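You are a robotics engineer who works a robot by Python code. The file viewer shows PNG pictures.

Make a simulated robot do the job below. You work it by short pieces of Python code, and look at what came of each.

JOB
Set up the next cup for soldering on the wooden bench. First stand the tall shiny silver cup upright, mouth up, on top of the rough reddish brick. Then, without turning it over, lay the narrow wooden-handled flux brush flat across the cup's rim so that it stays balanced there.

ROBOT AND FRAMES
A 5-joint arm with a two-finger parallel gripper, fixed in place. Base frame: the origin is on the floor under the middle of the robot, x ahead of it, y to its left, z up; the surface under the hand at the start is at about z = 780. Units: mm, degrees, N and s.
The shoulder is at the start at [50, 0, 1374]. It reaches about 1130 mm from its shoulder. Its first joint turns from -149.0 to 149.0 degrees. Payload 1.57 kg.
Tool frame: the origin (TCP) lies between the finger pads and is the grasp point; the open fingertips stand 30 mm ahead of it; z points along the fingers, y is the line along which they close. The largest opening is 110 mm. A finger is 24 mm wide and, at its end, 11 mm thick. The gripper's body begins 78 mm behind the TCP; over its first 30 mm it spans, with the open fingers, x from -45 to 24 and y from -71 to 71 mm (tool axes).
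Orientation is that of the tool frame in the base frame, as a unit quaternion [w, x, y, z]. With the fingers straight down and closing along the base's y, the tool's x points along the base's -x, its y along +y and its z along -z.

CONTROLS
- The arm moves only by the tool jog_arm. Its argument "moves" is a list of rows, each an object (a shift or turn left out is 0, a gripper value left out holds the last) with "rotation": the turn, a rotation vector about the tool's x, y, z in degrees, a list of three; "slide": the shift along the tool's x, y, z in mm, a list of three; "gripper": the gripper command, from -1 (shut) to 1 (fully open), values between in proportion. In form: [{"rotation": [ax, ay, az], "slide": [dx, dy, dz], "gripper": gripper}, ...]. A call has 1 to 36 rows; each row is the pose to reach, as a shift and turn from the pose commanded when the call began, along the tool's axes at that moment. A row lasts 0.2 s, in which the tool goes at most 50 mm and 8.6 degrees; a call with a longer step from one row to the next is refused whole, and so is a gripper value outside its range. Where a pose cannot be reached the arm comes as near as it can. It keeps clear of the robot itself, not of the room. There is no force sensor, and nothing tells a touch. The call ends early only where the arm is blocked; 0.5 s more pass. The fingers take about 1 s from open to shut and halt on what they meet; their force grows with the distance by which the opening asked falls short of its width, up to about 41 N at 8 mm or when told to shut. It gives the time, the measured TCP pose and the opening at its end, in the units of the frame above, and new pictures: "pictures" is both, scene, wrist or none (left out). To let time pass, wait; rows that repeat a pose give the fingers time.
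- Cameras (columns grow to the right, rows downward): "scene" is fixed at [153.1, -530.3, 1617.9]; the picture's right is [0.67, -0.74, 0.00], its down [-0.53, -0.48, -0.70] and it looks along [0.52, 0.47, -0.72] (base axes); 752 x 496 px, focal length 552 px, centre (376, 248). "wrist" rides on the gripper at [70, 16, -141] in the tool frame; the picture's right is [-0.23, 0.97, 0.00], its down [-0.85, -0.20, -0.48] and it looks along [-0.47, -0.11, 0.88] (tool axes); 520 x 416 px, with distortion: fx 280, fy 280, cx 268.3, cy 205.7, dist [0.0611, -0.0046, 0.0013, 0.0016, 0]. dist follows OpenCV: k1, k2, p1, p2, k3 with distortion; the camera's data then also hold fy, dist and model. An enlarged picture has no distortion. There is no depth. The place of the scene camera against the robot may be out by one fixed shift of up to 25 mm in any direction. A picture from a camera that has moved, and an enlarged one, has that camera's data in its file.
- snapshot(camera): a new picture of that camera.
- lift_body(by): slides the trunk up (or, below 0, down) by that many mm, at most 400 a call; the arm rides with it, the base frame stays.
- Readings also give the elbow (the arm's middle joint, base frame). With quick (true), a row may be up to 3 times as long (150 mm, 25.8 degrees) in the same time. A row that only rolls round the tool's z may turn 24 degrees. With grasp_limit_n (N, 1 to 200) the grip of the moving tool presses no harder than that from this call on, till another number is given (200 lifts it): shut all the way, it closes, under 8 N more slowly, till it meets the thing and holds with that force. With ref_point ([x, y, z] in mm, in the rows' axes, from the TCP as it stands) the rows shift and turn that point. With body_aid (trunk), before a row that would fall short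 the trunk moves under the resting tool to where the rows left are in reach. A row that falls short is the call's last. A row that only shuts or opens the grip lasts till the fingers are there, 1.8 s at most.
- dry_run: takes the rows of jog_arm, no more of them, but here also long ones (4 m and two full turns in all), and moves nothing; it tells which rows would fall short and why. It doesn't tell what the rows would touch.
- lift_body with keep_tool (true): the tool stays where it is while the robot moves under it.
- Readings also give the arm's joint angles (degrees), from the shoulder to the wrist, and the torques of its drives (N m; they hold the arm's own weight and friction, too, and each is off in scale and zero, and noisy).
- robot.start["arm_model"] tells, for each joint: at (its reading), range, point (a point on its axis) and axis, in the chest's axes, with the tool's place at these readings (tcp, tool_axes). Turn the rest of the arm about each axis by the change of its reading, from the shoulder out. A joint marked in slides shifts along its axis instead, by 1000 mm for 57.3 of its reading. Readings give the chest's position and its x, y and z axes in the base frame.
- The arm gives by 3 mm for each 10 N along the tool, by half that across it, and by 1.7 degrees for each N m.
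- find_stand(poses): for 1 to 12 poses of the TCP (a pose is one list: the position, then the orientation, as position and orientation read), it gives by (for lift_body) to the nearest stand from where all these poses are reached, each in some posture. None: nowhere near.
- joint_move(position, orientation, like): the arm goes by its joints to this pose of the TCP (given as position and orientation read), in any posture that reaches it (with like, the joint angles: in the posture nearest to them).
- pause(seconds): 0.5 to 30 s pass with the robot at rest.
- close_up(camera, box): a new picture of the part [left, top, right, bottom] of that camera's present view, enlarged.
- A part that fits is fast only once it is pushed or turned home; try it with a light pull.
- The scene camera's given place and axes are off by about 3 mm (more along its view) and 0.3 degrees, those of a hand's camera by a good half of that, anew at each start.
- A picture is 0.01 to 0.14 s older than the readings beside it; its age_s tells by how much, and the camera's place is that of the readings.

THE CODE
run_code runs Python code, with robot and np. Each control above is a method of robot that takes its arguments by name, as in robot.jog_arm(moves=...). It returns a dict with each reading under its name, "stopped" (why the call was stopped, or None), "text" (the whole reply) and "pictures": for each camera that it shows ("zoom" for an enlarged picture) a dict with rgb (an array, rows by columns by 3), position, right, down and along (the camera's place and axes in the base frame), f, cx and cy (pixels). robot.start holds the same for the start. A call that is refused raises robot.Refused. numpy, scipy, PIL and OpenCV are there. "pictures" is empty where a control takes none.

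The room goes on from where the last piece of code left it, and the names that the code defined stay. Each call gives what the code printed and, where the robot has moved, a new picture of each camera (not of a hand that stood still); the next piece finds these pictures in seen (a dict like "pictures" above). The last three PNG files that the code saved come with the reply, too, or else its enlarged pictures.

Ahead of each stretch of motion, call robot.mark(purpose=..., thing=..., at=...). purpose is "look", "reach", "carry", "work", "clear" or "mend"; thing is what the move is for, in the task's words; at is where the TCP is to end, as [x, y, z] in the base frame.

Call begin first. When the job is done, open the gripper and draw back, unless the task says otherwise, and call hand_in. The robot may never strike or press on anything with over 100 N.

Request:
begin()

```text
The code runs in /workdir/runs/start0.
clock: 0.0
position: [760.9, 293.6, 1136.6]
orientation: [0.0, 0.0, 1.0, 0.0]
width: 110.1
joint angles: [-22.4, 0.0, 0.0, 14.3, 0.0, -90.0, 22.4]
joint torques: [0.06, -0.17, 0.09, 0.24, 0.02, 0.02, 0.01]
elbow: [670.2, 254.0, 1374.3]
trunk travel left (down, up): [-869.0, 101.0]
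chest position: [0.6, 0.4, 1374.2]
chest axes: [[1.0, -0.0002, 0.0001], [0.0002, 1.0, 0.0], [-0.0001, 0.0, 1.0]]
at 0 s; pictures: scene, wrist
```

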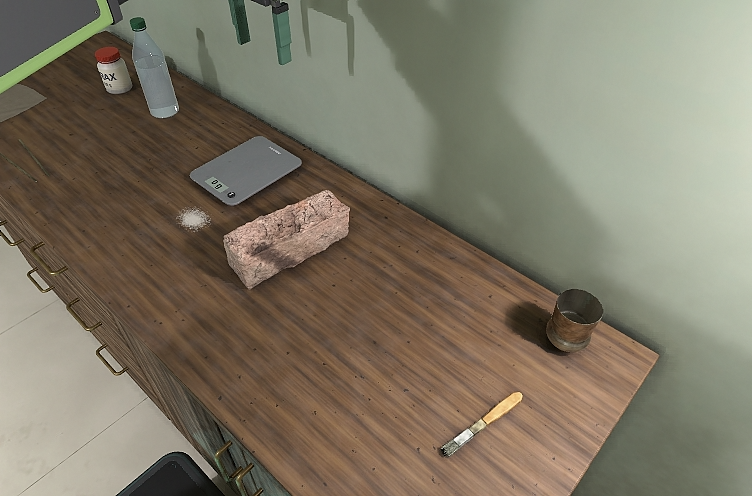

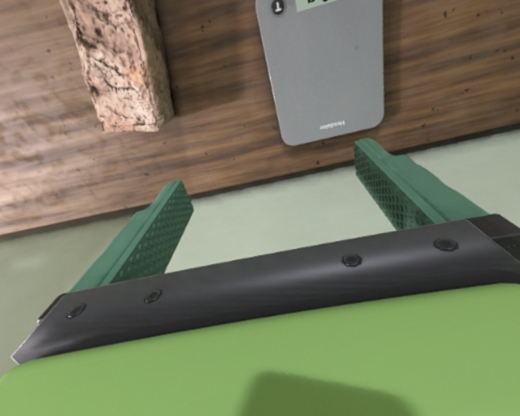

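```python
import json
print({k:v for k,v in robot.start.items() if k not in('pictures',)})
for c,p in robot.start['pictures'].items():
    print(c,{k:v for k,v in p.items() if k!='rgb'})
from PIL import Image
Z={}
for n,b in dict(cup=[510,265,640,375],brush=[420,375,540,475],brick=[205,175,365,305]).items():
    r=robot.close_up(camera='scene',box=b)
    Z[n]=r['pictures']['zoom']
    print(n,{k:v for k,v in Z[n].items() if k!='rgb'},Z[n]['rgb'].shape)
    Image.fromarray(Z[n]['rgb']).save(n+'.png')
```

```text
{'stopped': None, 'text': 'clock: 0.0\nposition: [760.9, 293.6, 1136.6]\norientation: [0.0, 0.0, 1.0, 0.0]\nwidth: 110.1\njoint angles: [-22.4, 0.0, 0.0, 14.3, 0.0, -90.0, 22.4]\njoint torques: [0.06, -0.17, 0.09, 0.24, 0.02, 0.02, 0.01]\nelbow: [670.2, 254.0, 1374.3]\ntrunk travel left (down, up): [-869.0, 101.0]\nchest position: [0.6, 0.4, 1374.2]\nchest axes: [[1.0, -0.0002, 0.0001], [0.0002, 1.0, 0.0], [-0.0001, 0.0, 1.0]]', 'clock': 0.0, 'position': [760.9, 293.6, 1136.6], 'orientation': [0.0, 0.0, 1.0, 0.0], 'width': 110.1, 'joint angles': [-22.4, 0.0, 0.0, 14.3, 0.0, -90.0, 22.4], 'joint torques': [0.06, -0.17, 0.09, 0.24, 0.02, 0.02, 0.01], 'elbow': [670.2, 254.0, 1374.3], 'trunk travel left (down, up)': [-869.0, 101.0], 'chest position': [0.6, 0.4, 1374.2], 'chest axes': [[1.0, -0.0002, 0.0001], [0.0002, 1.0, 0.0], [-0.0001, 0.0, 1.0]], 'arm_model': {'at': [-22.42, 0.0, 0.0, 14.33, 0.0, -90.0, 22.43], 'range': [[-147.0, 147.0], [0.0, 0.0], [0.0, 0.0], [0.0, 22.0], [-164.0, 164.0], [-115.0, 115.0], [-172.0, 172.0]], 'point': [[50.1, 0.0, -109.9], [50.1, -0.1, 0.1], [419.9, 152.5, 0.1], [669.5, 255.5, 0.1], [669.5, 255.5, 0.1], [761.9, 293.6, 0.1], [761.9, 293.6, -64.9]], 'axis': [[-0.0001, 0.0, -1.0], [0.0, 0.0, 0.0], [0.0, 0.0, 0.0], [0.9244, 0.3814, 0.0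], [0.9244, 0.3814, 0.0], [0.3814, -0.9244, 0.0], [-0.0001, 0.0, -1.0]], 'slides': [False, False, False, True, False, False, False], 'tcp': [761.9, 293.6, -237.9], 'tool_axes': [[-1.0, 0.0002, 0.0001], [0.0002, 1.0, 0.0], [-0.0001, 0.0, -1.0]]}}
scene {'position': array([ 153.1, -530.3, 1617.9]), 'right': array([ 0.6701, -0.7423,  0.    ]), 'down': array([-0.5325, -0.4807, -0.6967]), 'along': array([ 0.5171,  0.4669, -0.7174]), 'f': 552.1, 'cx': 376.0, 'cy': 248.0, 'age_s': 0.098}
wrist {'position': array([ 691.4,  308.4, 1277.8]), 'right': array([ 0.2278,  0.9738, -0.001 ]), 'down': array([ 0.8548, -0.1995,  0.4791]), 'along': array([ 0.4663, -0.1099, -0.8777]), 'f': 280.0, 'cx': 268.3, 'cy': 205.7, 'fy': 280.0, 'dist': array([ 0.0611, -0.0046,  0.0013,  0.0016,  0.    ]), 'model': 'radial', 'age_s': 0.11}
cup {'position': array([ 153.1, -530.3, 1617.9]), 'right': array([ 0.6701, -0.7423,  0.    ]), 'down': array([-0.5325, -0.4807, -0.6967]), 'along': array([ 0.5171,  0.4669, -0.7174]), 'f': 2489.6, 'cx': -521.3, 'cy': -76.7, 'age_s': 0.098} (496, 752, 3)
brush {'position': array([ 153.1, -530.3, 1617.9]), 'right': array([ 0.6701, -0.7423,  0.    ]), 'down': array([-0.5325, -0.4807, -0.6967]), 'along': array([ 0.5171,  0.4669, -0.7174]), 'f': 2738.5, 'cx': -139.8, 'cy': -629.9, 'age_s': 0.098} (496, 752, 3)
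brick {'position': array([ 153.1, -530.3, 1617.9]), 'right': array([ 0.6701, -0.7423,  0.    ]), 'down': array([-0.5325, -0.4807, -0.6967]), 'along': array([ 0.5171,  0.4669, -0.7174]), 'f': 2106.5, 'cx': 723.2, 'cy': 278.5, 'age_s': 0.098} (496, 752, 3)
at 0 s; pictures: cup.png, brush.png, brick.png
```

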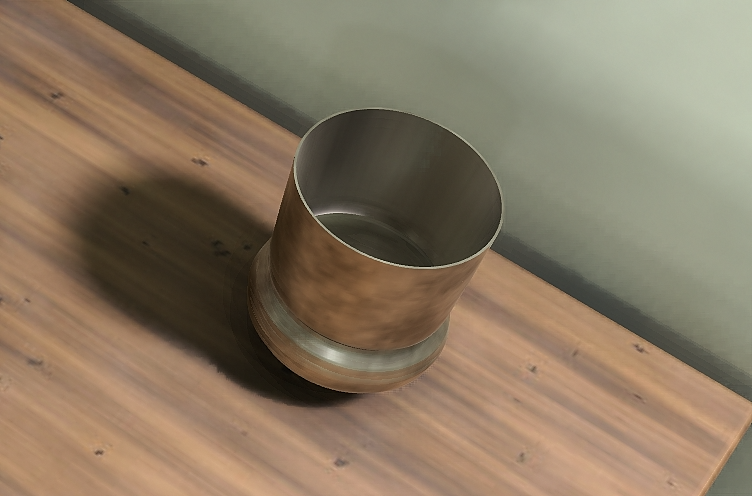

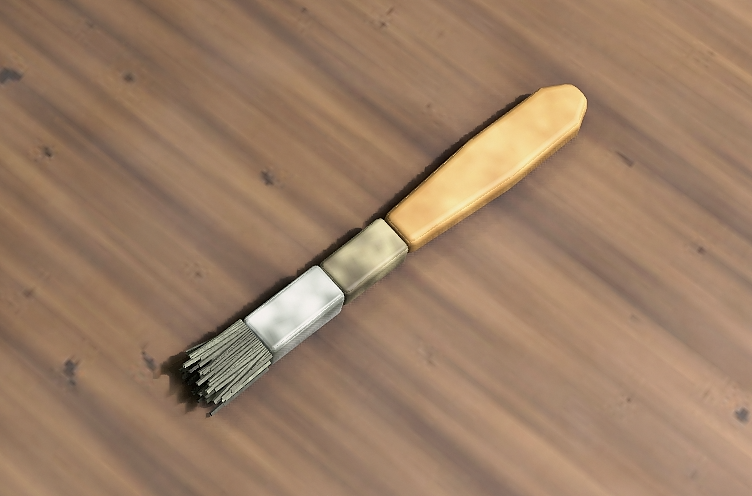

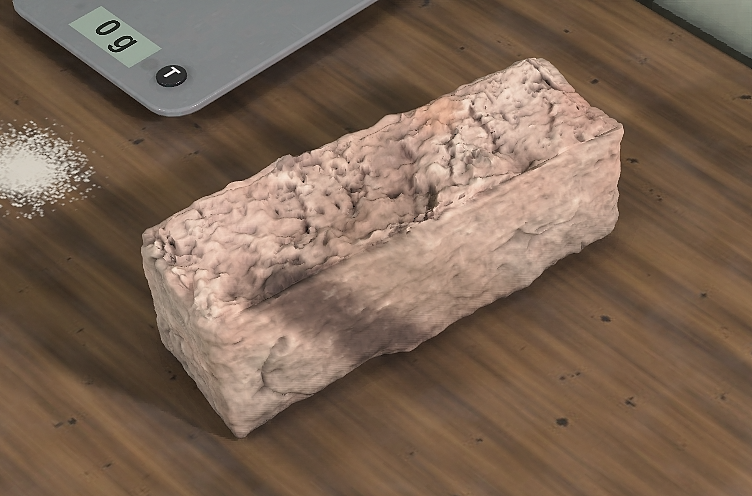

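```python
import cv2
from scipy.spatial.transform import Rotation as R
from scipy.optimize import least_squares
np.set_printoptions(precision=1,suppress=True)
def ray(p,u,v):
    if 'dist' in p and p.get('dist') is not None:
        K=np.array([[p['f'],0,p['cx']],[0,p.get('fy',p['f']),p['cy']],[0,0,1]])
        x,y=cv2.undistortPoints(np.array([[[u,v]]],float),K,np.array(p['dist']))[0,0]
    else: x,y=(u-p['cx'])/p['f'],(v-p['cy'])/p['f']
    d=p['along']+x*p['right']+y*p['down']; return d/np.linalg.norm(d)
def onz(p,u,v,z,off=0):
    d=ray(p,u,v);o=p['position']+off; return o+d*(z-o[2])/d[2]
def proj(p,X,off=0):
    X=np.atleast_2d(X)-(p['position']+off)
    c=np.c_[X@p['right'],X@p['down'],X@p['along']]
    if 'dist' in p and p.get('dist') is not None:
        K=np.array([[p['f'],0,p['cx']],[0,p.get('fy',p['f']),p['cy']],[0,0,1]])
        return cv2.projectPoints(c,np.zeros(3),np.zeros(3),K,np.array(p['dist']))[0][:,0]
    return np.c_[p['cx']+p['f']*c[:,0]/c[:,2],p['cy']+p['f']*c[:,1]/c[:,2]]
def tri(obs):
    A=np.zeros((3,3));b=np.zeros(3)
    for o,d in obs:
        M=np.eye(3)-np.outer(d,d);A+=M;b+=M@o
    X=np.linalg.solve(A,b)
    return X,[np.linalg.norm(np.cross(X-o,d)) for o,d in obs]
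S0=robot.start['pictures']['scene'];W0=robot.start['pictures']['wrist']
print('brush',onz(Z['brush'],200,385,785),onz(Z['brush'],578,90,790))
print('brick bottom',onz(Z['brick'],240,437,780),onz(Z['brick'],617,228,780),onz(Z['brick'],160,335,780))
for z in (850,860,870):
    print(z,[onz(Z['brick'],*uv,z) for uv in [(215,325),(623,127),(540,58),(143,235)]])
for z in (870,890,910):
    print('cup rim',z,[onz(Z['cup'],*uv,z) for uv in [(294,168),(504,210),(375,108),(425,268)]])
print('edge',onz(S0,659,355,780),onz(S0,570,495,780),onz(S0,150,60,780),onz(S0,290,495,780),onz(S0,0,185,780))
for n,c,b in [('fing','scene',[210,0,330,80]),('wr','wrist',[40,0,420,200]),('left','scene',[0,0,320,240])]:
    r=robot.close_up(camera=c,box=b)
    Z[n]=r['pictures']['zoom']
    Image.fromarray(Z[n]['rgb']).save(n+'.png')
```

```text
brush [ 497.1 -362.4  785. ] [ 661.3 -396.1  790. ]
brick bottom [505.  123.9 780. ] [746.3  86.6 780. ] [521.5 212.4 780. ]
850 [array([513.3, 135.5, 850. ]), array([755.6,  87.4, 850. ]), array([766.2, 162.9, 850. ]), array([528.3, 213.9, 850. ])]
860 [array([508.6, 126.9, 860. ]), array([747.7,  79.4, 860. ]), array([758.2, 153.9, 860. ]), array([523.4, 204.2, 860. ])]
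870 [array([503.9, 118.2, 870. ]), array([739.9,  71.3, 870. ]), array([750.2, 144.8, 870. ]), array([518.6, 194.5, 870. ])]
cup rim 870 [array([ 804.2, -362.3,  870. ]), array([ 839.2, -431.1,  870. ]), array([ 852.1, -370.8,  870. ]), array([ 794.6, -421.7,  870. ])]
cup rim 890 [array([ 786.8, -366.8,  890. ]), array([ 820.9, -433.7,  890. ]), array([ 833.4, -375.1,  890. ]), array([ 777.4, -424.6,  890. ])]
cup rim 910 [array([ 769.4, -371.3,  910. ]), array([ 802.5, -436.4,  910. ]), array([ 814.8, -379.4,  910. ]), array([ 760.3, -427.5,  910. ])]
edge [ 897.6 -536.9  780. ] [ 571.9 -537.6  780. ] [ 893.2 1100.3  780. ] [ 295.2 -231.1  780. ] [312.7 819.1 780. ]
at 0 s; pictures: fing.png, wr.png, left.png
```

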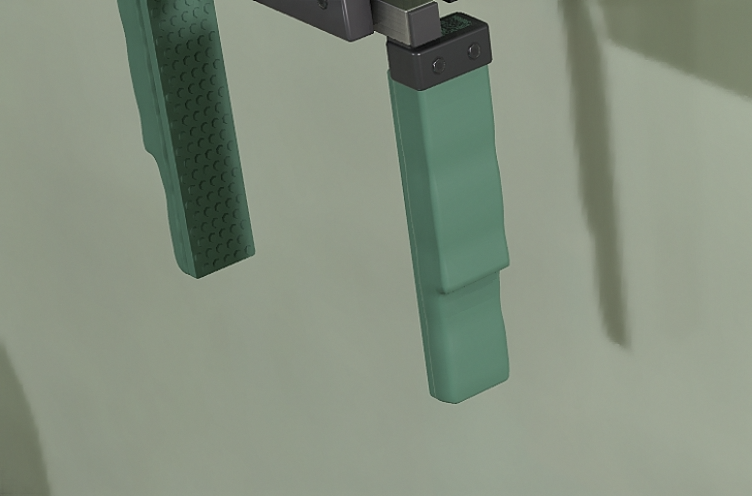

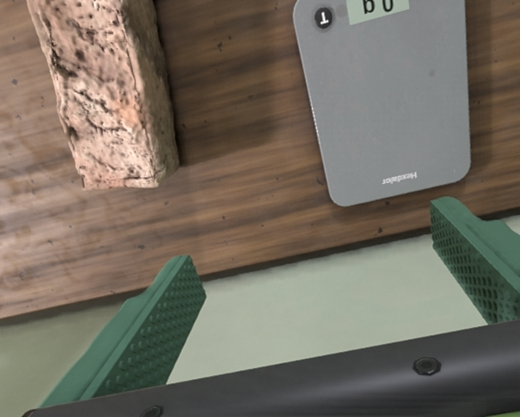

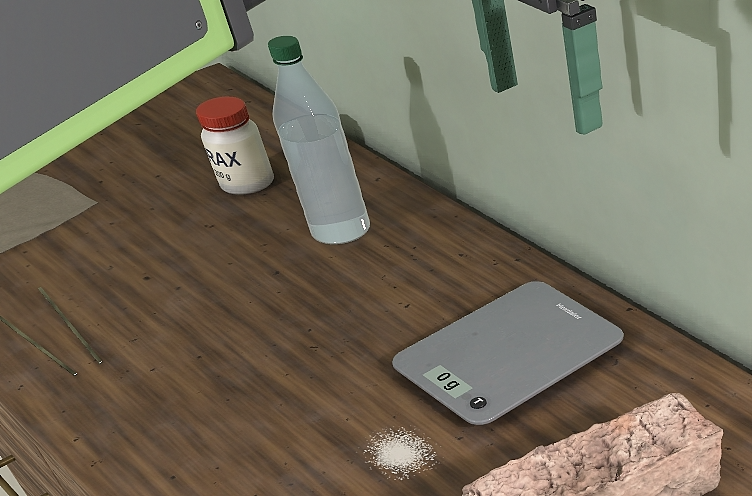

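```python
P=np.array([760.9,293.6,1136.6])
pts=np.array([[-12,55,-30],[12,55,-30],[-12,-55,-30],[-12,-66,-30],[12,-66,-30]])+P
print(proj(Z['fing'],pts))
print(proj(Z['wr'],pts))
print(proj(Z['wr'],P+np.array([[12,-55,-30],[-12,66,-30]])))
print('T',tri([(Z['wr']['position'],ray(Z['wr'],323,18)),(Z['brick']['position'],ray(Z['brick'],171,75))]))
print('logo',tri([(Z['wr']['position'],ray(Z['wr'],399,179)),(Z['left']['position'],ray(Z['left'],569,311))]))
for n,c,b in [('wbrick','wrist',[50,0,230,144]),('wscale','wrist',[230,0,420,152]),('sbr','scene',[240,130,400,250])]:
    r=robot.close_up(camera=c,box=b)
    Z[n]=r['pictures']['zoom']
    im=Image.fromarray(Z[n]['rgb'])
    if c=='wrist': im=im.resize((im.width*2,im.height*2),Image.LANCZOS)
    im.save(n+'.png')
```

```text
[[234.7 327.9]
 [293.9 301.7]
 [465.4 442.9]
 [489.7 455. ]
 [549.  425.9]]
[[430.3 197.5]
 [434.8 247.1]
 [194.2 250.3]
 [172.3 255.2]
 [191.1 298.2]]
[[211.9 293.9]
 [455.8 191.8]]
T (array([640.7, 334.4, 819.6]), [np.float64(6.836594244483344), np.float64(6.836594244483161)])
logo (array([809.5, 384.1, 825.7]), [np.float64(4.848202276387897), np.float64(4.8482022763881565)])
at 0 s; pictures: wbrick.png, wscale.png, sbr.png
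```

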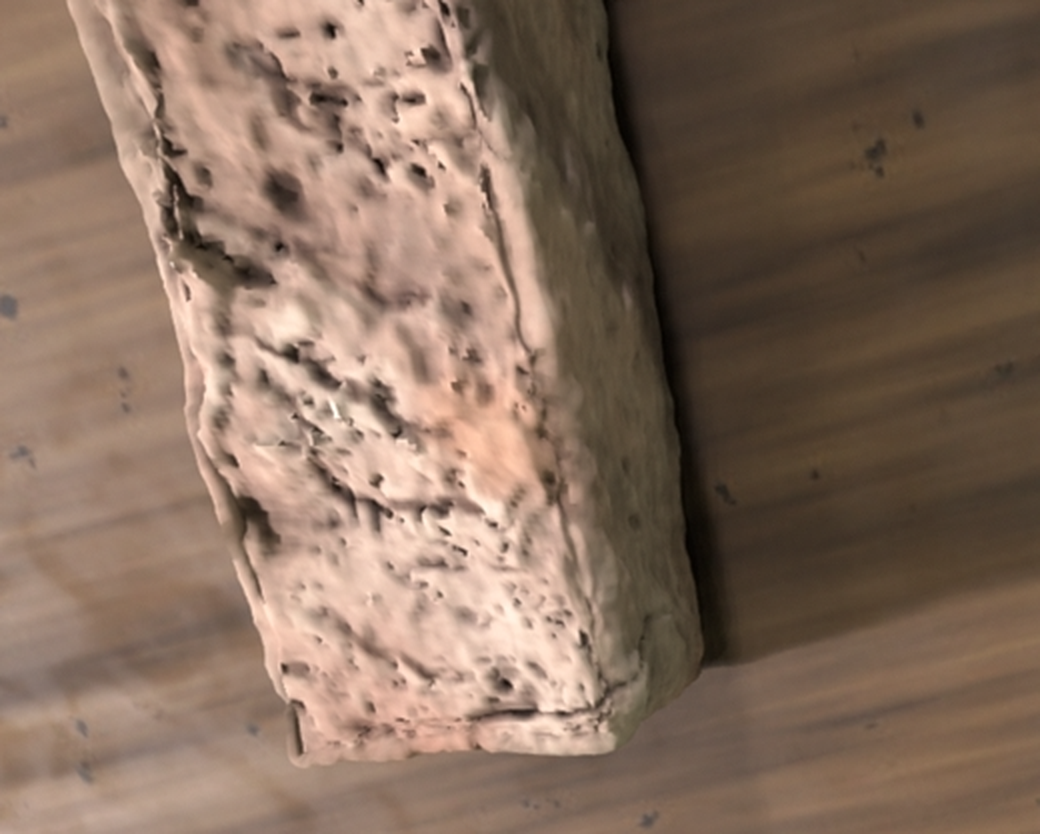

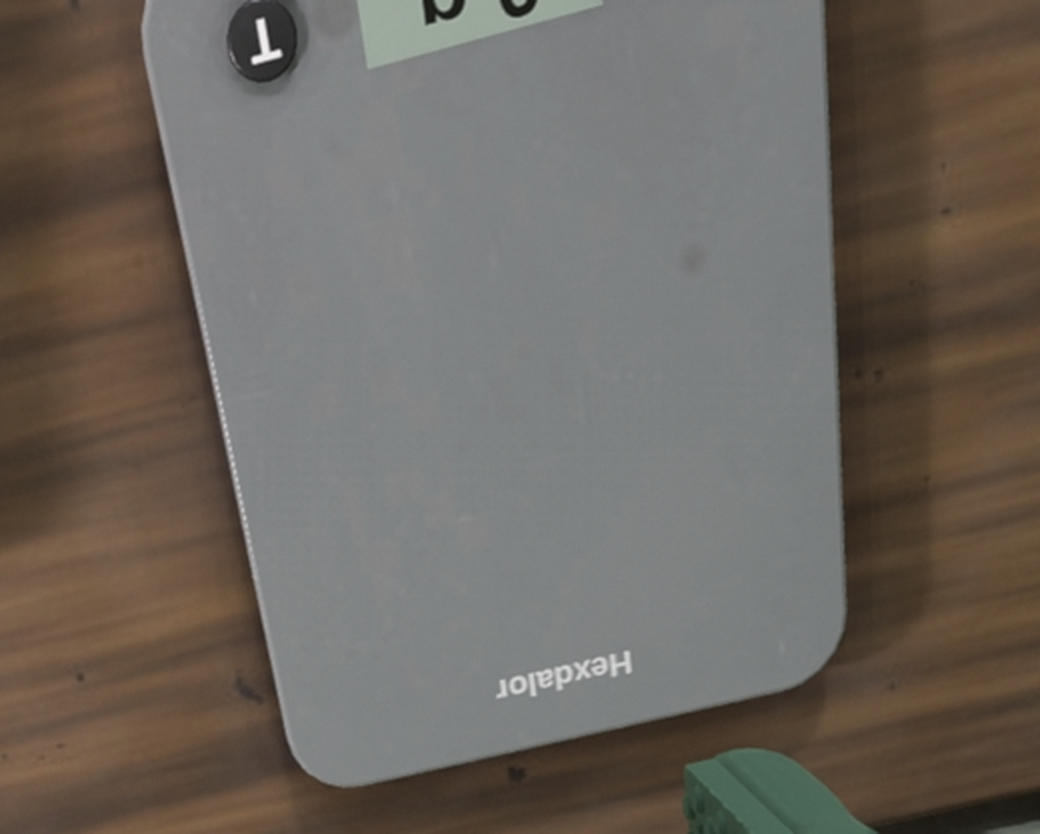

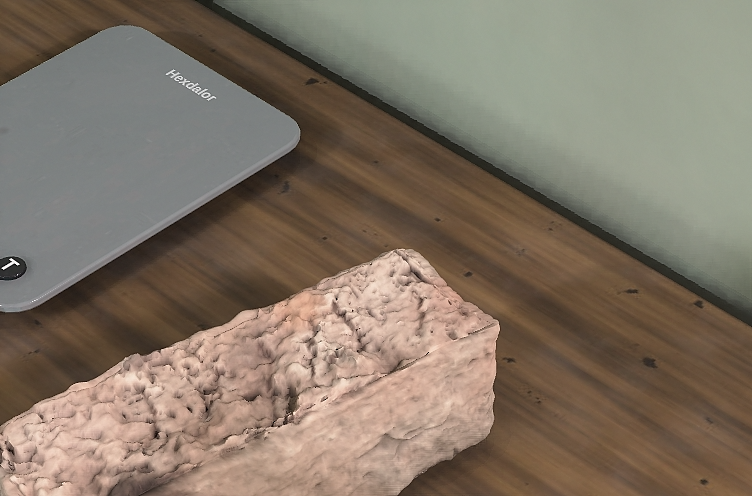

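```python
fobs=np.array([(197,278),(255,255),(431,396),(455,404),(509,378)],float)
def h(u,v): return ((u+.5)/2-.5,(v+.5)/2-.5)
match=[(('wscale',h(264,42)),('sbr',(10,266)),0),(('wscale',h(565,676)),('sbr',(191,86)),0),
(('wscale',h(516,774)),('sbr',(313,81)),1),(('wscale',h(246,688)),('sbr',(286,187)),1),(('wscale',h(80,677)),('sbr',(324,238)),1),
(('wbrick',h(648,820)),('sbr',(468,274)),1)]
def res(o,pr=False):
    r=list(((proj(Z['fing'],pts,o)-fobs)/3).ravel())
    for (a,ua),(b,ub),t in match[:5]:
        X,e=tri([(Z[a]['position'],ray(Z[a],*ua)),(Z[b]['position']+o,ray(Z[b],*ub))])
        r.append(e[0])
        if pr: print(X,np.array(e))
    return np.array(r)
s=least_squares(res,np.zeros(3));print(s.x,np.linalg.norm(s.x),res(s.x,True))
OFF=s.x
for k in (-10,10):
    o=OFF+k*ray(Z['fing'],350,330);print(o,res(o,True))
for (a,ua),(b,ub),t in match: print(onz(Z[a],*ua,780),onz(Z[b],*ub,780,OFF))
```

```text
[644.5 332.4 806.4] [1.1 1.1]
[817.6 387.  804.1] [1.6 1.6]
[866.4 362.6 785.7] [16.5 16.5]
[803.5 292.6 787.9] [1.2 1.2]
[787.9 243.6 787.7] [1.8 1.8]
[ 12.5   3.1 -21.8] 25.3326251098104 [ 0.1  0.1  1.1 -1.   0.2 -0.9  0.4  0.5  2.8 -0.6  1.1  1.6 16.5  1.2
  1.8]
[643.9 332.8 803.6] [1.5 1.5]
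[818.1 387.5 801.7] [1.8 1.8]
[867.2 363.  783.2] [16.5 16.5]
[804.  292.6 785.1] [1.3 1.3]
[788.4 243.2 784.8] [2. 2.]
[  7.2  -4.2 -17.5] [ 0.6  0.2  1.3 -0.8 -0.1 -1.1  0.1  0.3  2.3 -0.7  1.5  1.8 16.5  1.3
  2. ]
[645.1 332.1 809.3] [0.7 0.7]
[817.2 386.6 806.5] [1.4 1.4]
[865.5 362.3 788.3] [16.5 16.5]
[803.  292.6 790.7] [1. 1.]
[787.4 243.9 790.7] [1.7 1.7]
[ 17.8  10.3 -26.2] [-0.3 -0.1  0.8 -1.2  0.4 -0.7  0.7  0.7  3.3 -0.4  0.7  1.4 16.5  1.
  1.7]
[642.8 333.1 780. ] [659.7 362.  780. ]
[825.5 390.3 780. ] [835.9 415.4 780. ]
[853.2 371.  780. ] [888.5 364.7 780. ]
[806.3 291.8 780. ] [808.5 300.9 780. ]
[791.1 241.7 780. ] [791.9 251.3 780. ]
[788.5  93.9 780. ] [823.8 170.1 780. ]
at 0 s; pictures: none, as the robot has not moved
```

```python
match=[match[i] for i in (0,1,3,4)]
def res2(o): return np.r_[res(o), max(0,np.linalg.norm(o)-25)]
s=least_squares(res2,np.zeros(3));print(s.x,np.linalg.norm(s.x),res(s.x,True))
OFF=np.array([10.,0,-20])
rim=np.array([(294,168),(504,210),(375,108),(425,268),(312,130),(470,143),(335,237),(487,249),(420,116)],float)
for z in (880,890,900,910):
    Q=np.array([onz(Z['cup'],*uv,z,OFF) for uv in rim])
    f=least_squares(lambda a:np.hypot(Q[:,0]-a[0],Q[:,1]-a[1])-a[2],[800,-400,38]);print(z,f.x,f.fun)
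print('wall',onz(S0,659,355,785,OFF),onz(S0,400,200,785,OFF))
print(robot.dry_run(moves=[dict(slide=[0,0,20]),dict(slide=[0,0,50]),dict(slide=[0,0,100]),dict(slide=[0,0,200])])['text'])
print(robot.dry_run(moves=[dict(slide=[100,-200,0]),dict(slide=[50,-500,0]),dict(slide=[-40,-690,0]),dict(slide=[-40,-690,140])])['text'])
print(robot.find_stand(poses=[[800,-400,870,0,0,1,0]])['text'])
print(robot.find_stand(poses=[[800,-400,870,0,0,1,0],[800,-400,1000,0,0,1,0]])['text'])
```

```text
[644.8 332.2 806.1] [0.6 0.6]
[818.2 386.9 803.7] [1. 1.]
[804.1 292.3 787.3] [0.6 0.6]
[788.5 243.2 787.1] [1.3 1.3]
[ 12.1   0.6 -20.4] 23.70940069152721 [-0.9  0.6  0.  -0.5 -1.1 -0.4 -0.9  0.9  1.4 -0.1  0.6  1.   0.6  1.3]
880 [ 806.3 -401.6   37. ] [ 0.4 -0.2 -0.  -0.2 -0.3  0.3  0.   0.2 -0.1]
890 [ 797.4 -403.4   36.5] [ 0.3 -0.2 -0.  -0.2 -0.3  0.3  0.   0.2 -0.1]
900 [ 788.4 -405.2   36. ] [ 0.3 -0.2 -0.  -0.2 -0.3  0.3  0.   0.2 -0.1]
910 [ 779.5 -407.    35.5] [ 0.3 -0.2 -0.  -0.2 -0.3  0.3  0.   0.2 -0.1]
wall [ 885.4 -536.7  785. ] [896.4  59.3 785. ]
would fall short: row 1, 2, 3, 4 (row 1: the arm can't take that pose from this posture; short by 20.0 mm and 0.0 degrees; the last pose is in reach with the trunk moved by -200.0 mm; with body_aid the robot looks for a place from which the rows are in reach)
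would fall short: row 3, 4 (row 3: the arm can't take that pose from this posture; short by 137.0 mm and 0.0 degrees; no clear posture reaches the last pose from here; with body_aid the robot looks for a place from which the rows are in reach)
by: None
by: None
at 0 s; pictures: scene, wrist
```

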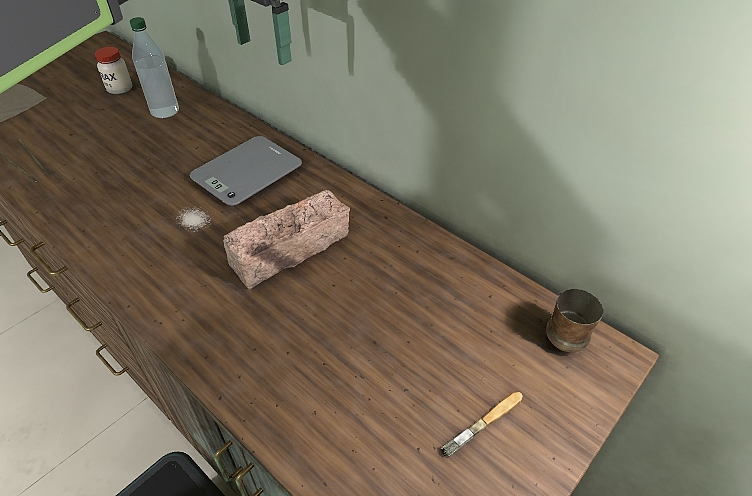

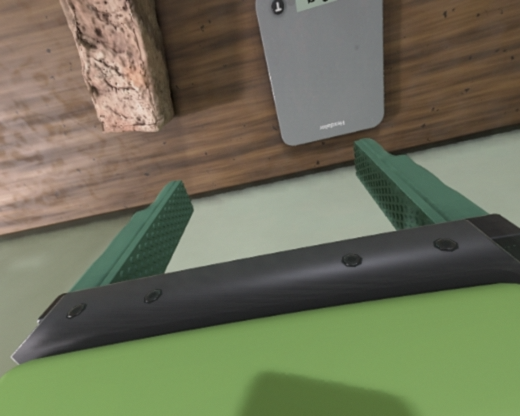

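```python
for xy in [(800,-400),(780,-400),(760,-400),(700,-400),(600,-380),(560,-380),(800,-300),(800,-200),(850,0),(900,0),(940,0),(640,140)]:
    print(xy,round(np.hypot(xy[0]-50,xy[1])),robot.find_stand(poses=[[*xy,1136.6,0,0,1,0]])['text'],robot.find_stand(poses=[[*xy,870,0,0,1,0]])['text'],'|',
      robot.dry_run(moves=[dict(slide=[760.9-xy[0],xy[1]-293.6,0])])['text'])
```

```text
(800, -400) 850 by: 0.0 by: None | would fall short: row 1 (row 1: the arm can't take that pose from this posture; short by 26.0 mm and 0.0 degrees; another posture of the arm reaches the last pose; with body_aid the robot looks for a place from which the rows are in reach)
(780, -400) 832 by: 0.0 by: None | would fall short: row 1 (row 1: the arm can't take that pose from this posture; short by 26.0 mm and 0.0 degrees; another posture of the arm reaches the last pose; with body_aid the robot looks for a place from which the rows are in reach)
(760, -400) 815 by: 0.0 by: None | would fall short: row 1 (row 1: the arm can't take that pose from this posture; short by 26.0 mm and 0.0 degrees; another posture of the arm reaches the last pose; with body_aid the robot looks for a place from which the rows are in reach)
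(700, -400) 763 by: 0.0 by: None | would fall short: row 1 (row 1: the arm can't take that pose from this posture; short by 26.0 mm and 0.0 degrees; another posture of the arm reaches the last pose; with body_aid the robot looks for a place from which the rows are in reach)
(600, -380) 669 by: 0.0 by: None | would fall short: row 1 (row 1: the arm can't take that pose from this posture; short by 26.0 mm and 0.0 degrees; another posture of the arm reaches the last pose; with body_aid the robot looks for a place from which the rows are in reach)
(560, -380) 636 by: 0.0 by: None | would fall short: row 1 (row 1: the arm can't take that pose from this posture; short by 59.0 mm and 0.0 degrees; another posture of the arm reaches the last pose; with body_aid the robot looks for a place from which the rows are in reach)
(800, -300) 808 by: 0.0 by: None | every row is in reach
(800, -200) 776 by: 0.0 by: None | every row is in reach
(850, 0) 800 by: 0.0 by: None | every row is in reach
(900, 0) 850 by: 0.0 by: None | every row is in reach
(940, 0) 890 by: None by: None | every row is in reach
(640, 140) 606 by: 0.0 by: None | every row is in reach
at 0 s; pictures: scene, wrist
```

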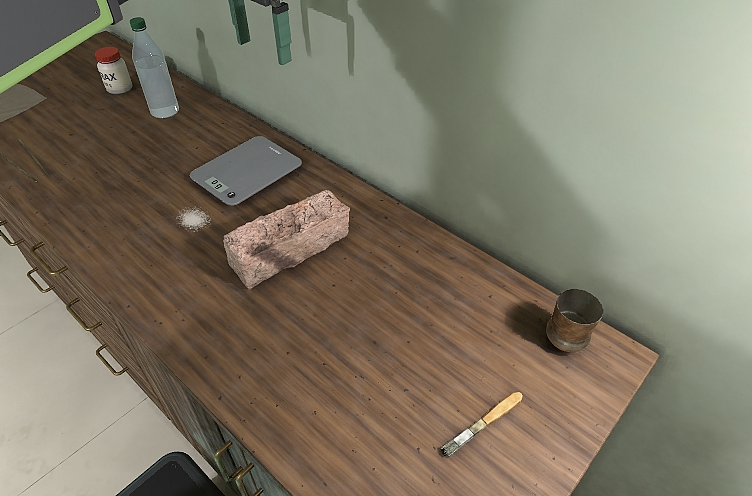

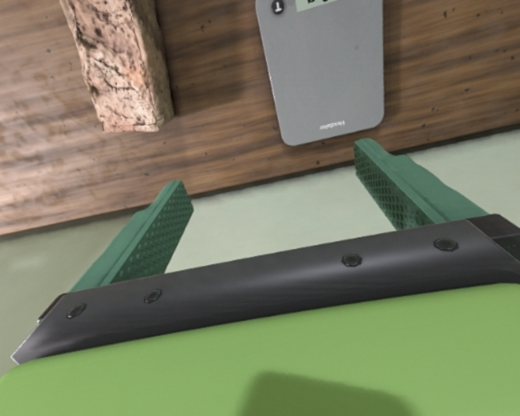

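```python
def rowsxy(L): return [dict(slide=[760.9-x,y-293.6,0]) for x,y in L]
for n in (8,16,24,36):
  for end in [(790,-402),(600,-380)]:
    L=[np.array([760.9,293.6])*(1-t)+np.array(end)*t for t in np.linspace(0,1,n+1)[1:]]
    print(n,end,robot.dry_run(moves=rowsxy(L))['text'])
for y in (-300,-330,-360,-380,-420,-500):
    print(y,robot.dry_run(moves=rowsxy([(790,y)]))['text'])
```

```text
8 (790, -402) would fall short: row 7, 8 (row 7: the arm can't take that pose from this posture; short by 12.0 mm and 0.0 degrees; another posture of the arm reaches the last pose; with body_aid the robot looks for a place from which the rows are in reach)
8 (600, -380) would fall short: row 7, 8 (row 7: the arm can't take that pose from this posture; short by 12.0 mm and 0.0 degrees; another posture of the arm reaches the last pose; with body_aid the robot looks for a place from which the rows are in reach)
16 (790, -402) would fall short: row 14, 16 (row 14: the arm can't take that pose from this posture; short by 12.0 mm and 0.0 degrees; another posture of the arm reaches the last pose; with body_aid the robot looks for a place from which the rows are in reach)
16 (600, -380) would fall short: row 14, 16 (row 14: the arm can't take that pose from this posture; short by 12.0 mm and 0.0 degrees; another posture of the arm reaches the last pose; with body_aid the robot looks for a place from which the rows are in reach)
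24 (790, -402) would fall short: row 16, 17, 18 (row 16: the arm can't take that pose from this posture; short by 19.0 mm and 0.0 degrees; another posture of the arm reaches the last pose; with body_aid the robot looks for a place from which the rows are in reach)
24 (600, -380) would fall short: row 16, 17, 18 (row 16: the arm can't take that pose from this posture; short by 19.0 mm and 0.0 degrees; another posture of the arm reaches the last pose; with body_aid the robot looks for a place from which the rows are in reach)
36 (790, -402) every row is in reach
36 (600, -380) every row is in reach
-300 every row is in reach
-330 every row is in reach
-360 would fall short: row 1 (row 1: the arm can't take that pose from this posture; short by 13.0 mm and 0.0 degrees; another posture of the arm reaches the last pose; with body_aid the robot looks for a place from which the rows are in reach)
-380 would fall short: row 1 (row 1: the arm can't take that pose from this posture; short by 13.0 mm and 0.0 degrees; another posture of the arm reaches the last pose; with body_aid the robot looks for a place from which the rows are in reach)
-420 would fall short: row 1 (row 1: the arm can't take that pose from this posture; short by 60.0 mm and 0.0 degrees; another posture of the arm reaches the last pose; with body_aid the robot looks for a place from which the rows are in reach)
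-500 would fall short: row 1 (row 1: the arm can't take that pose from this posture; short by 125.0 mm and 0.0 degrees; another posture of the arm reaches the last pose; with body_aid the robot looks for a place from which the rows are in reach)
at 0 s; pictures: scene, wrist
```

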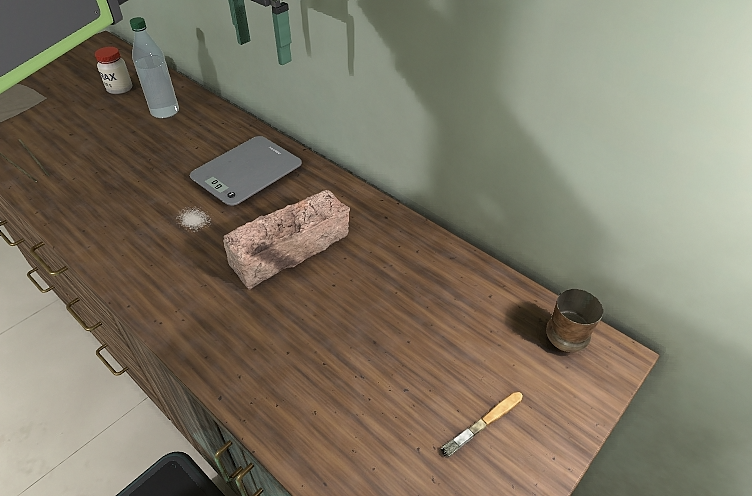

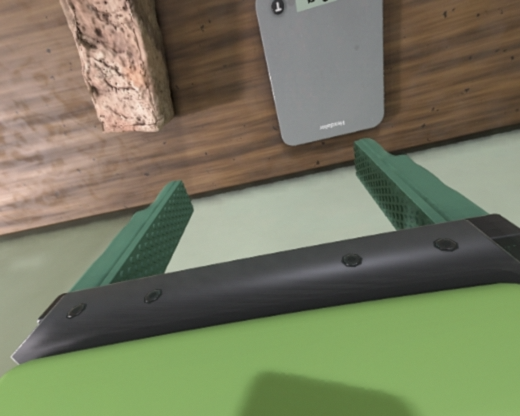

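```python
R0=R.from_quat([0,1,0,0])
state=dict(robot.start)
def cur():
    q=state['orientation'];return np.array(state['position'],float),R.from_quat([q[1],q[2],q[3],q[0]])
def prof(n,a=0.25):
    t=(np.arange(n)+.5)/n
    v=np.minimum(1,np.minimum(t,1-t)/a); v=v*v*(3-2*v)+0.05
    return np.cumsum(v)/v.sum()
def plan(xy,yaw,n,g=None):
    p,r=cur(); rt=R.from_euler('z',yaw,degrees=True)*R0
    d=np.array([xy[0]-p[0],xy[1]-p[1],0]); rv=(r.inv()*rt).as_rotvec(degrees=True)
    dl=r.inv().apply(d); dl[2]=0; rv[:2]=0
    g0=state['width']/55-1
    rows=[]
    for s in prof(n):
        row=dict(slide=[float(x) for x in dl*s],rotation=[float(x) for x in rv*s])
        if g is not None: row['gripper']=float(np.clip(g0+(g-g0)*s,-1,1))
        rows.append(row)
    return rows
def show(r):
    global state
    state=r
    print({k:r[k] for k in ('stopped','clock','position','orientation','width','joint angles','joint torques')})
    return r
for n in (22,24,26,28,30,32,36):
    rows=plan((780,-403),0,n)
    t=robot.dry_run(moves=rows)['text'];print(n,t)
    if t.startswith('every'): break
if t.startswith('every'):
    robot.mark(purpose='reach',thing='tall shiny silver cup',at=[792,-404,870])
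    show(robot.jog_arm(moves=rows))
```

```text
22 would fall short: row 14, 16, 17, 18, 19 (row 14: the arm can't take that pose from this posture; short by 11.0 mm and 0.0 degrees; another posture of the arm reaches the last pose; with body_aid the robot looks for a place from which the rows are in reach)
24 would fall short: row 16, 17, 18, 19 (row 16: the arm can't take that pose from this posture; short by 28.0 mm and 0.0 degrees; another posture of the arm reaches the last pose; with body_aid the robot looks for a place from which the rows are in reach)
26 would fall short: row 16, 17, 18, 19, 21 (row 16: the arm can't take that pose from this posture; short by 23.0 mm and 0.0 degrees; another posture of the arm reaches the last pose; with body_aid the robot looks for a place from which the rows are in reach)
28 would fall short: row 16, 17, 18, 19 (row 16: the arm can't take that pose from this posture; short by 21.0 mm and 0.0 degrees; another posture of the arm reaches the last pose; with body_aid the robot looks for a place from which the rows are in reach)
30 would fall short: row 16, 17, 18, 25, 26 (row 16: the arm can't take that pose from this posture; short by 20.0 mm and 0.0 degrees; another posture of the arm reaches the last pose; with body_aid the robot looks for a place from which the rows are in reach)
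32 would fall short: row 16, 17, 18, 25, 26, 27 (row 16: the arm can't take that pose from this posture; short by 19.0 mm and 0.0 degrees; another posture of the arm reaches the last pose; with body_aid the robot looks for a place from which the rows are in reach)
36 would fall short: row 16, 25, 26 (row 16: the arm can't take that pose from this posture; short by 9.0 mm and 0.0 degrees; another posture of the arm reaches the last pose; with body_aid the robot looks for a place from which the rows are in reach)
at 0 s; pictures: scene, wrist
```

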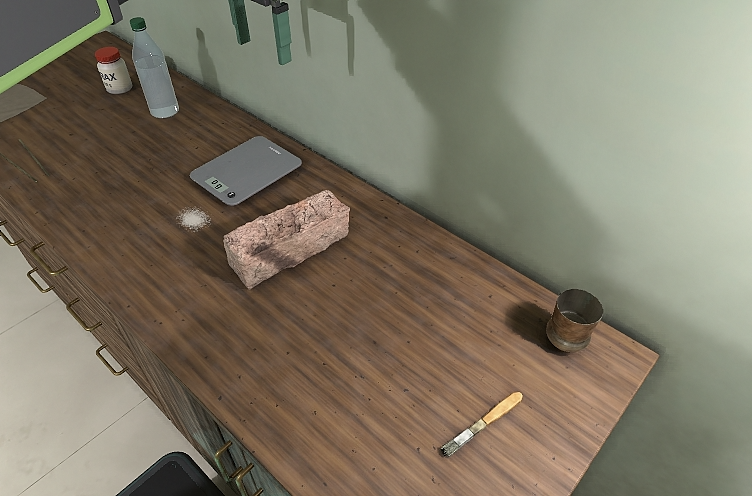

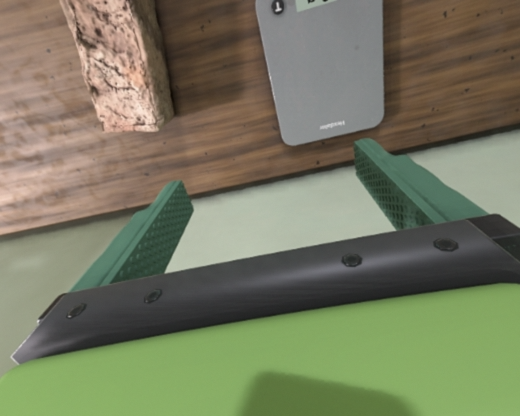

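```python
def T(rows): return robot.dry_run(moves=rows)['text'][:130]
print(T([dict(slide=[0,-i*1.0,0]) for i in range(1,37)]))
print(T([dict(slide=[0,-i*10.0,0]) for i in range(1,37)]))
print(T([dict(slide=[0,-i*15.0,0]) for i in range(1,37)]))
print(T([dict(slide=[0,-i*25.0,0]) for i in range(1,30)]))
print(T([dict(slide=[0,-i*49.0,0]) for i in range(1,15)]))
print(T([dict(slide=[0,-i*40.0,0]) for i in range(1,18)]))
for n in (8,10,12,14): print(n,T(plan((768,60),0,n)))
for n in (19,20,21): print(n,T(plan((780,-403),0,n)))
```

```text
every row is in reach
every row is in reach
every row is in reach
would fall short: row 16, 25, 26 (row 16: the arm can't take that pose from this posture; short by 9.0 mm and 0.0 degrees; another
would fall short: row 14 (row 14: the arm can't take that pose from this posture; short by 26.0 mm and 0.0 degrees; another postur
would fall short: row 14, 16, 17 (row 14: the arm can't take that pose from this posture; short by 11.0 mm and 0.0 degrees; anothe
8 every row is in reach
10 every row is in reach
12 every row is in reach
14 every row is in reach
19 would fall short: row 14, 16, 17, 18 (row 14: the arm can't take that pose from this posture; short by 13.0 mm and 0.0 degrees; an
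20 would fall short: row 14, 16, 17, 18, 19 (row 14: the arm can't take that pose from this posture; short by 12.0 mm and 0.0 degrees
21 would fall short: row 14, 16, 17, 18, 19 (row 14: the arm can't take that pose from this posture; short by 12.0 mm and 0.0 degrees
at 0 s; pictures: scene, wrist
```

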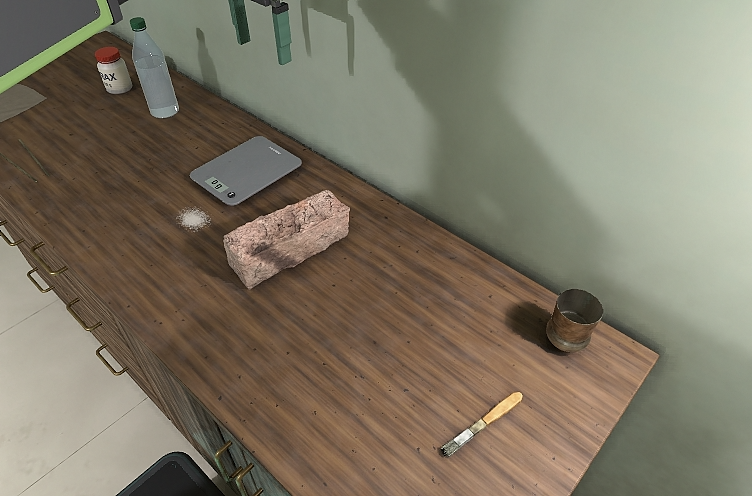

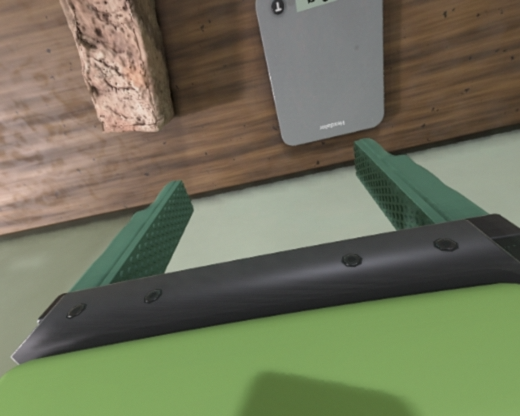

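```python
robot.mark(purpose='reach',thing='tall shiny silver cup',at=[792,-404,870])
r=show(robot.jog_arm(moves=plan((740,60),0,8),pictures='both'))
W1=r['pictures']['wrist'];S1=r['pictures']['scene']
for n in (13,14,15,16,18): print(n,T(plan((780,-403),0,n)))
```

```text
{'stopped': None, 'clock': 1.3, 'position': [751.4, 188.1, 1135.3], 'orientation': [0.0, 0.001, 1.0, 0.002], 'width': 110.1, 'joint angles': [-14.9, 0.0, 0.0, 11.8, 0.2, -89.9, 14.9], 'joint torques': [0.15, -0.22, 0.09, 0.35, -0.06, -0.09, 0.0]}
13 would fall short: row 7, 8, 9, 10, 11, 12, 13 (row 7: the arm can't take that pose from this posture; short by 11.0 mm and 0.0 deg
14 would fall short: row 8, 9, 10, 11, 12, 13, 14 (row 8: the arm can't take that pose from this posture; short by 37.0 mm and 0.0 de
15 would fall short: row 8, 9, 10, 11, 12, 13, 14, 15 (row 8: the arm can't take that pose from this posture; short by 35.0 mm and 0.
16 would fall short: row 12, 13, 14, 15, 16 (row 12: the arm can't take that pose from this posture; short by 13.0 mm and 0.0 degrees
18 would fall short: row 12, 13, 14, 15, 16, 17, 18 (row 12: the arm can't take that pose from this posture; short by 11.0 mm and 0.0
at 1 s; pictures: scene, wrist
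```

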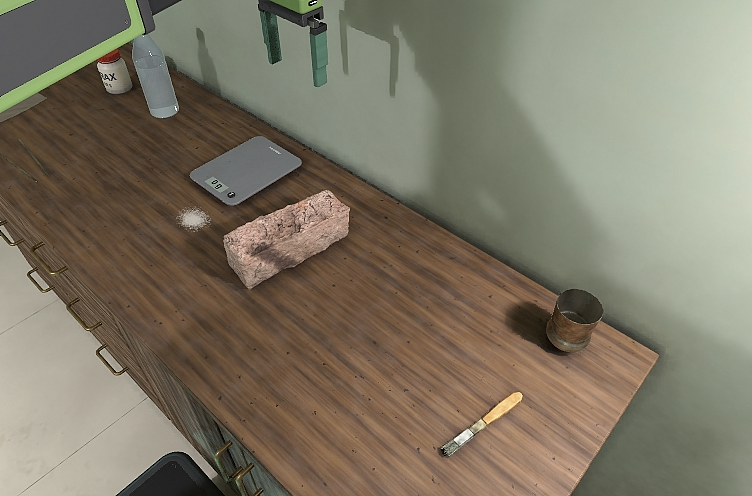

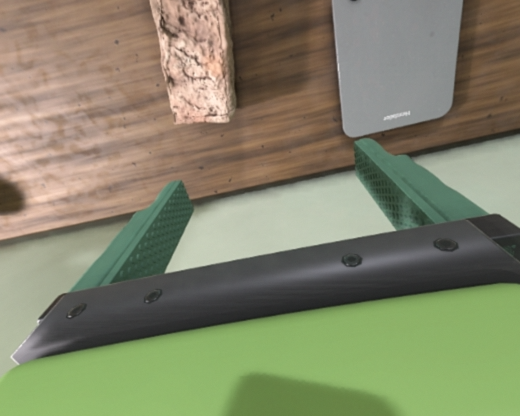

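```python
print(r['text'])
print({k:v for k,v in W1.items() if k!='rgb'})
for n,c,b in [('wbrick1','wrist',[110,0,290,144])]:
    rr=robot.close_up(camera=c,box=b)
    Z[n]=rr['pictures']['zoom']
    im=Image.fromarray(Z[n]['rgb'])
    if c=='wrist': im=im.resize((im.width*2,im.height*2),Image.LANCZOS)
    im.save(n+'.png')
for n in (13,16,20,24,28,32,36): print(n,robot.dry_run(moves=plan((780,-403),0,n))['text'])
```

```text
clock: 1.3
position: [751.4, 188.1, 1135.3]
orientation: [0.0, 0.001, 1.0, 0.002]
width: 110.1
joint angles: [-14.9, 0.0, 0.0, 11.8, 0.2, -89.9, 14.9]
joint torques: [0.15, -0.22, 0.09, 0.35, -0.06, -0.09, 0.0]
elbow: [656.7, 160.1, 1371.6]
out of reach, approached as far as the arm can: row 4 (row 4: the arm can't take that pose from this posture; short by 10.0 mm and 0.0 degrees)
joints allow a turn about the tool's z of: [150.0, -180.0]
trunk travel left (down, up): [-869.0, 101.0]
chest position: [0.5, 0.5, 1374.2]
chest axes: [[1.0, -0.0002, 0.0001], [0.0002, 1.0, -0.0001], [-0.0001, 0.0001, 1.0]]
{'position': array([ 680.6,  202.1, 1277.6]), 'right': array([0.2, 1. , 0. ]), 'down': array([ 0.9, -0.2,  0.5]), 'along': array([ 0.5, -0.1, -0.9]), 'f': 280.0, 'cx': 268.3, 'cy': 205.7, 'fy': 280.0, 'dist': array([ 0.1, -0. ,  0. ,  0. ,  0. ]), 'model': 'radial', 'age_s': 0.113}
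13 would fall short: row 7, 8, 9, 10, 11, 12, 13 (row 7: the arm can't take that pose from this posture; short by 11.0 mm and 0.0 degrees; no clear posture reaches the last pose from here; with body_aid the robot looks for a place from which the rows are in reach)
16 would fall short: row 12, 13, 14, 15, 16 (row 12: the arm can't take that pose from this posture; short by 13.0 mm and 0.0 degrees; no clear posture reaches the last pose from here; with body_aid the robot looks for a place from which the rows are in reach)
20 would fall short: row 12, 13, 14, 15, 16, 17, 18, 19, 20 (row 12: the arm can't take that pose from this posture; short by 10.0 mm and 0.0 degrees; no clear posture reaches the last pose from here; with body_aid the robot looks for a place from which the rows are in reach)
24 would fall short: row 12, 13, 14, 15, 16, 17, 18, 19, 20, 21, 22, 23, 24 (row 12: the arm can't take that pose from this posture; short by 11.0 mm and 0.0 degrees; no clear posture reaches the last pose from here; with body_aid the robot looks for a place from which the rows are in reach)
28 would fall short: row 12, 13, 14, 15, 16, 17, 18, 19, 20, 21, 22, 23, 24, 25, 26, 27, 28 (row 12: the arm can't take that pose from this posture; short by 10.0 mm and 0.0 degrees; no clear posture reaches the last pose from here; with body_aid the robot looks for a place from which the rows are in reach)
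32 would fall short: row 12, 13, 14, 15, 16, 17, 18, 19, 20, 21, 22, 23, 24, 25, 26, 27, 28, 29, 30, 31, 32 (row 12: the arm can't take that pose from this posture; short by 13.0 mm and 0.0 degrees; no clear posture reaches the last pose from here; with body_aid the robot looks for a place from which the rows are in reach)
36 would fall short: row 12, 13, 14, 15, 16, 17, 18, 19, 20, 21, 22, 23, 24, 25, 26, 27, 28, 29, 30, 31, 32, 33, 34, 35, 36 (row 12: the arm can't take that pose from this posture; short by 11.0 mm and 0.0 degrees; no clear posture reaches the last pose from here; with body_aid the robot looks for a place from which the rows are in reach)
at 1 s; pictures: scene, wrist, wbrick1.png
```

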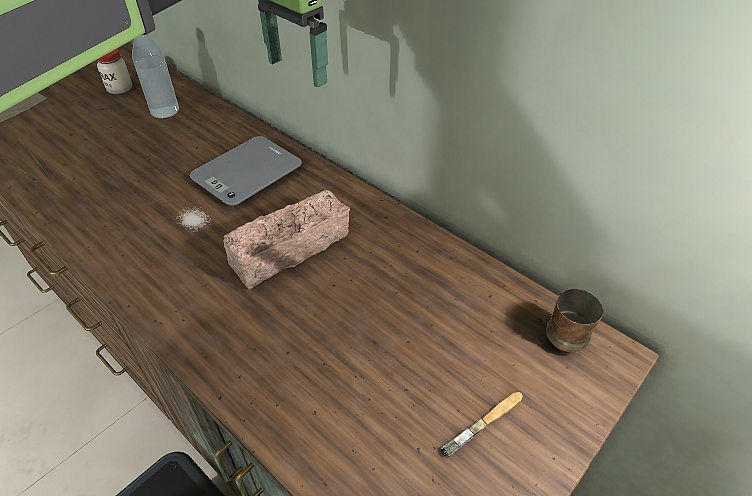

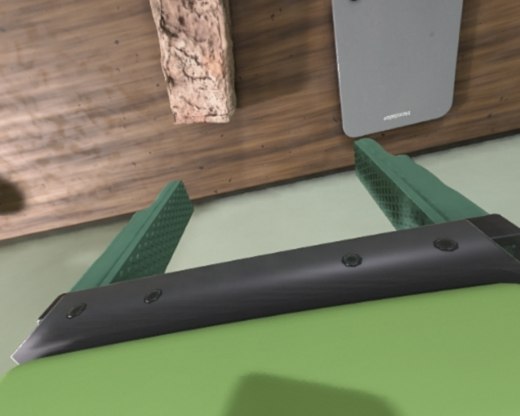

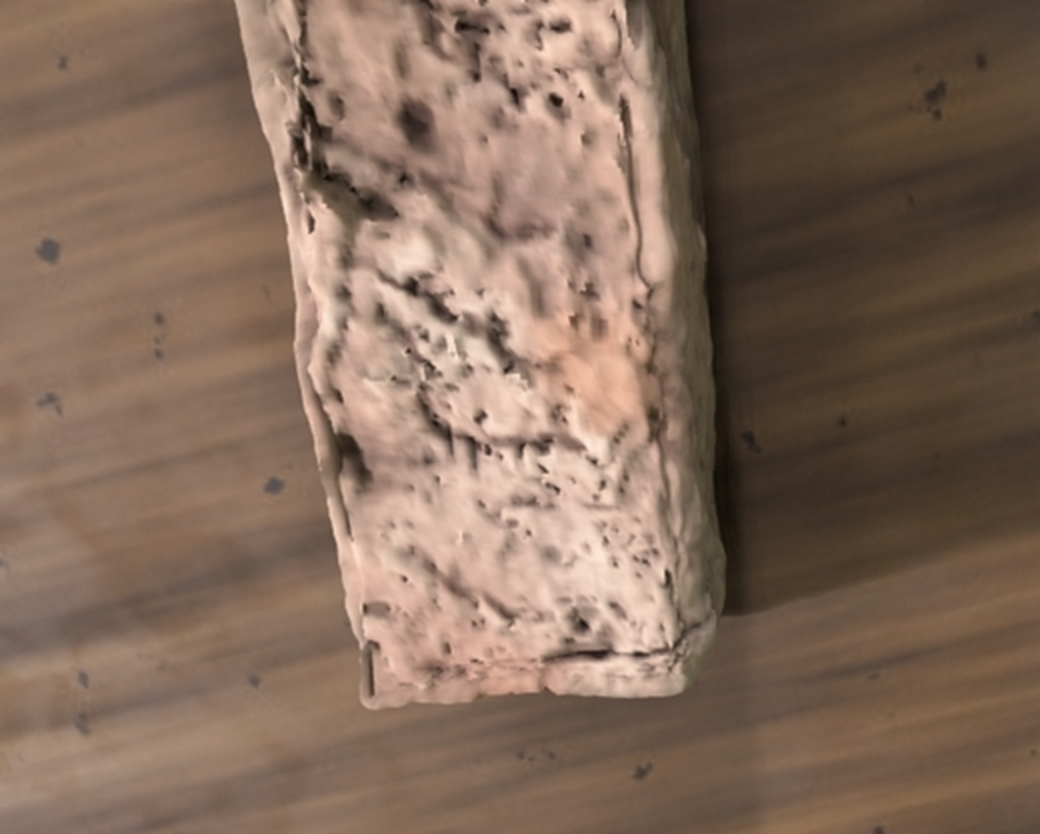

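```python
import re
def plan2(xy,yaw,n,z=None,g=None,p=None,r=None,a=0.25):
    p0,r0=cur()
    p=p0 if p is None else p; r=r0 if r is None else r
    z=p[2] if z is None else z
    y0=(r*R0.inv()).as_rotvec(degrees=True)[2]
    g0=state['width']/55-1
    rows=[]
    for s in prof(n,a):
        rt=R.from_euler('z',y0+(yaw-y0)*s,degrees=True)*R0
        d=np.array([(xy[0]-p[0])*s,(xy[1]-p[1])*s,z-p[2]])
        row=dict(slide=[float(x) for x in r.inv().apply(d)],rotation=[float(x) for x in (r.inv()*rt).as_rotvec(degrees=True)])
        if g is not None: row['gripper']=float(np.clip(g0+(g-g0)*s,-1,1))
        rows.append(row)
    return rows
def T(rows):
    t=robot.dry_run(moves=rows)['text']
    return t.replace("the arm can't take that pose from this posture; ",'').split('; with body')[0][:200]
for dz in (-2,-1,0,0.5,1,1.5,2,3):
    print(dz,T(plan2((780,-403),0,20,z=1135.3+dz)))
print()
for dz in (-3,-2,-1,0,1,2,3,5,8):
    print(dz,T([dict(slide=[0,-40,-dz])]),'|',T([dict(slide=[0,0,-dz])]))
```

```text
-2 would fall short: row 13, 14, 15, 16, 17, 18, 19, 20 (row 13: short by 29.0 mm and 0.0 degrees; no clear posture reaches the last pose from here
-1 would fall short: row 12, 13, 14, 15, 16, 17, 18, 19, 20 (row 12: short by 30.0 mm and 0.0 degrees; no clear posture reaches the last pose from here
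0 would fall short: row 8, 10, 11, 12, 13, 14, 15, 16, 17, 18, 19, 20 (row 8: short by 21.0 mm and 0.0 degrees; no clear posture reaches the last pose from here
0.5 would fall short: row 4, 8, 9, 10, 11, 12, 13, 14, 15, 16, 17, 18, 19, 20 (row 4: short by 10.0 mm and 0.0 degrees; no clear posture reaches the last pose from here
1 would fall short: row 2, 4, 7, 8, 9, 10, 11, 12, 13, 14, 15, 16, 17, 18, 19, 20 (row 2: short by 10.0 mm and 0.0 degrees; no clear posture reaches the last pose from here
1.5 would fall short: row 1, 2, 3, 4, 6, 7, 8, 9, 10, 11, 12, 13, 14, 15, 16, 17, 18, 19, 20 (row 1: short by 3.0 mm and 0.0 degrees; no clear posture reaches the last pose from here; it does with the too
2 would fall short: row 1, 2, 3, 4, 5, 6, 7, 8, 9, 10, 11, 12, 13, 14, 15, 16, 17, 18, 19, 20 (row 1: short by 4.0 mm and 0.0 degrees; no clear posture reaches the last pose from here; it does with the 
3 would fall short: row 1, 2, 3, 4, 5, 6, 7, 8, 9, 10, 11, 12, 13, 14, 15, 16, 17, 18, 19, 20 (row 1: short by 5.0 mm and 0.0 degrees; no clear posture reaches the last pose from here; it does with the 

-3 every row is in reach | every row is in reach
-2 every row is in reach | every row is in reach
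-1 every row is in reach | every row is in reach
0 every row is in reach | every row is in reach
1 would fall short: row 1 (row 1: short by 10.0 mm and 0.0 degrees; no clear posture reaches the last pose from here | every row is in reach
2 would fall short: row 1 (row 1: short by 21.0 mm and 0.0 degrees; no clear posture reaches the last pose from here | every row is in reach
3 would fall short: row 1 (row 1: short by 21.0 mm and 0.0 degrees; no clear posture reaches the last pose from here | would fall short: row 1 (row 1: short by 4.0 mm and 0.0 degrees; no clear posture reaches the last pose from here
5 would fall short: row 1 (row 1: short by 31.0 mm and 0.0 degrees; no clear posture reaches the last pose from here; it does with the tool turned by [-15.0, 0.0, 0.0] degrees about the base axes | would fall short: row 1 (row 1: short by 6.0 mm and 0.0 degrees; no clear posture reaches the last pose from here; it does with the tool turned by [-15.0, 0.0, 0.0] degrees about the base axes
8 would fall short: row 1 (row 1: short by 32.0 mm and 0.0 degrees; no clear posture reaches the last pose from here | would fall short: row 1 (row 1: short by 9.0 mm and 0.0 degrees; no clear posture reaches the last pose from here
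at 1 s; pictures: scene, wrist
```

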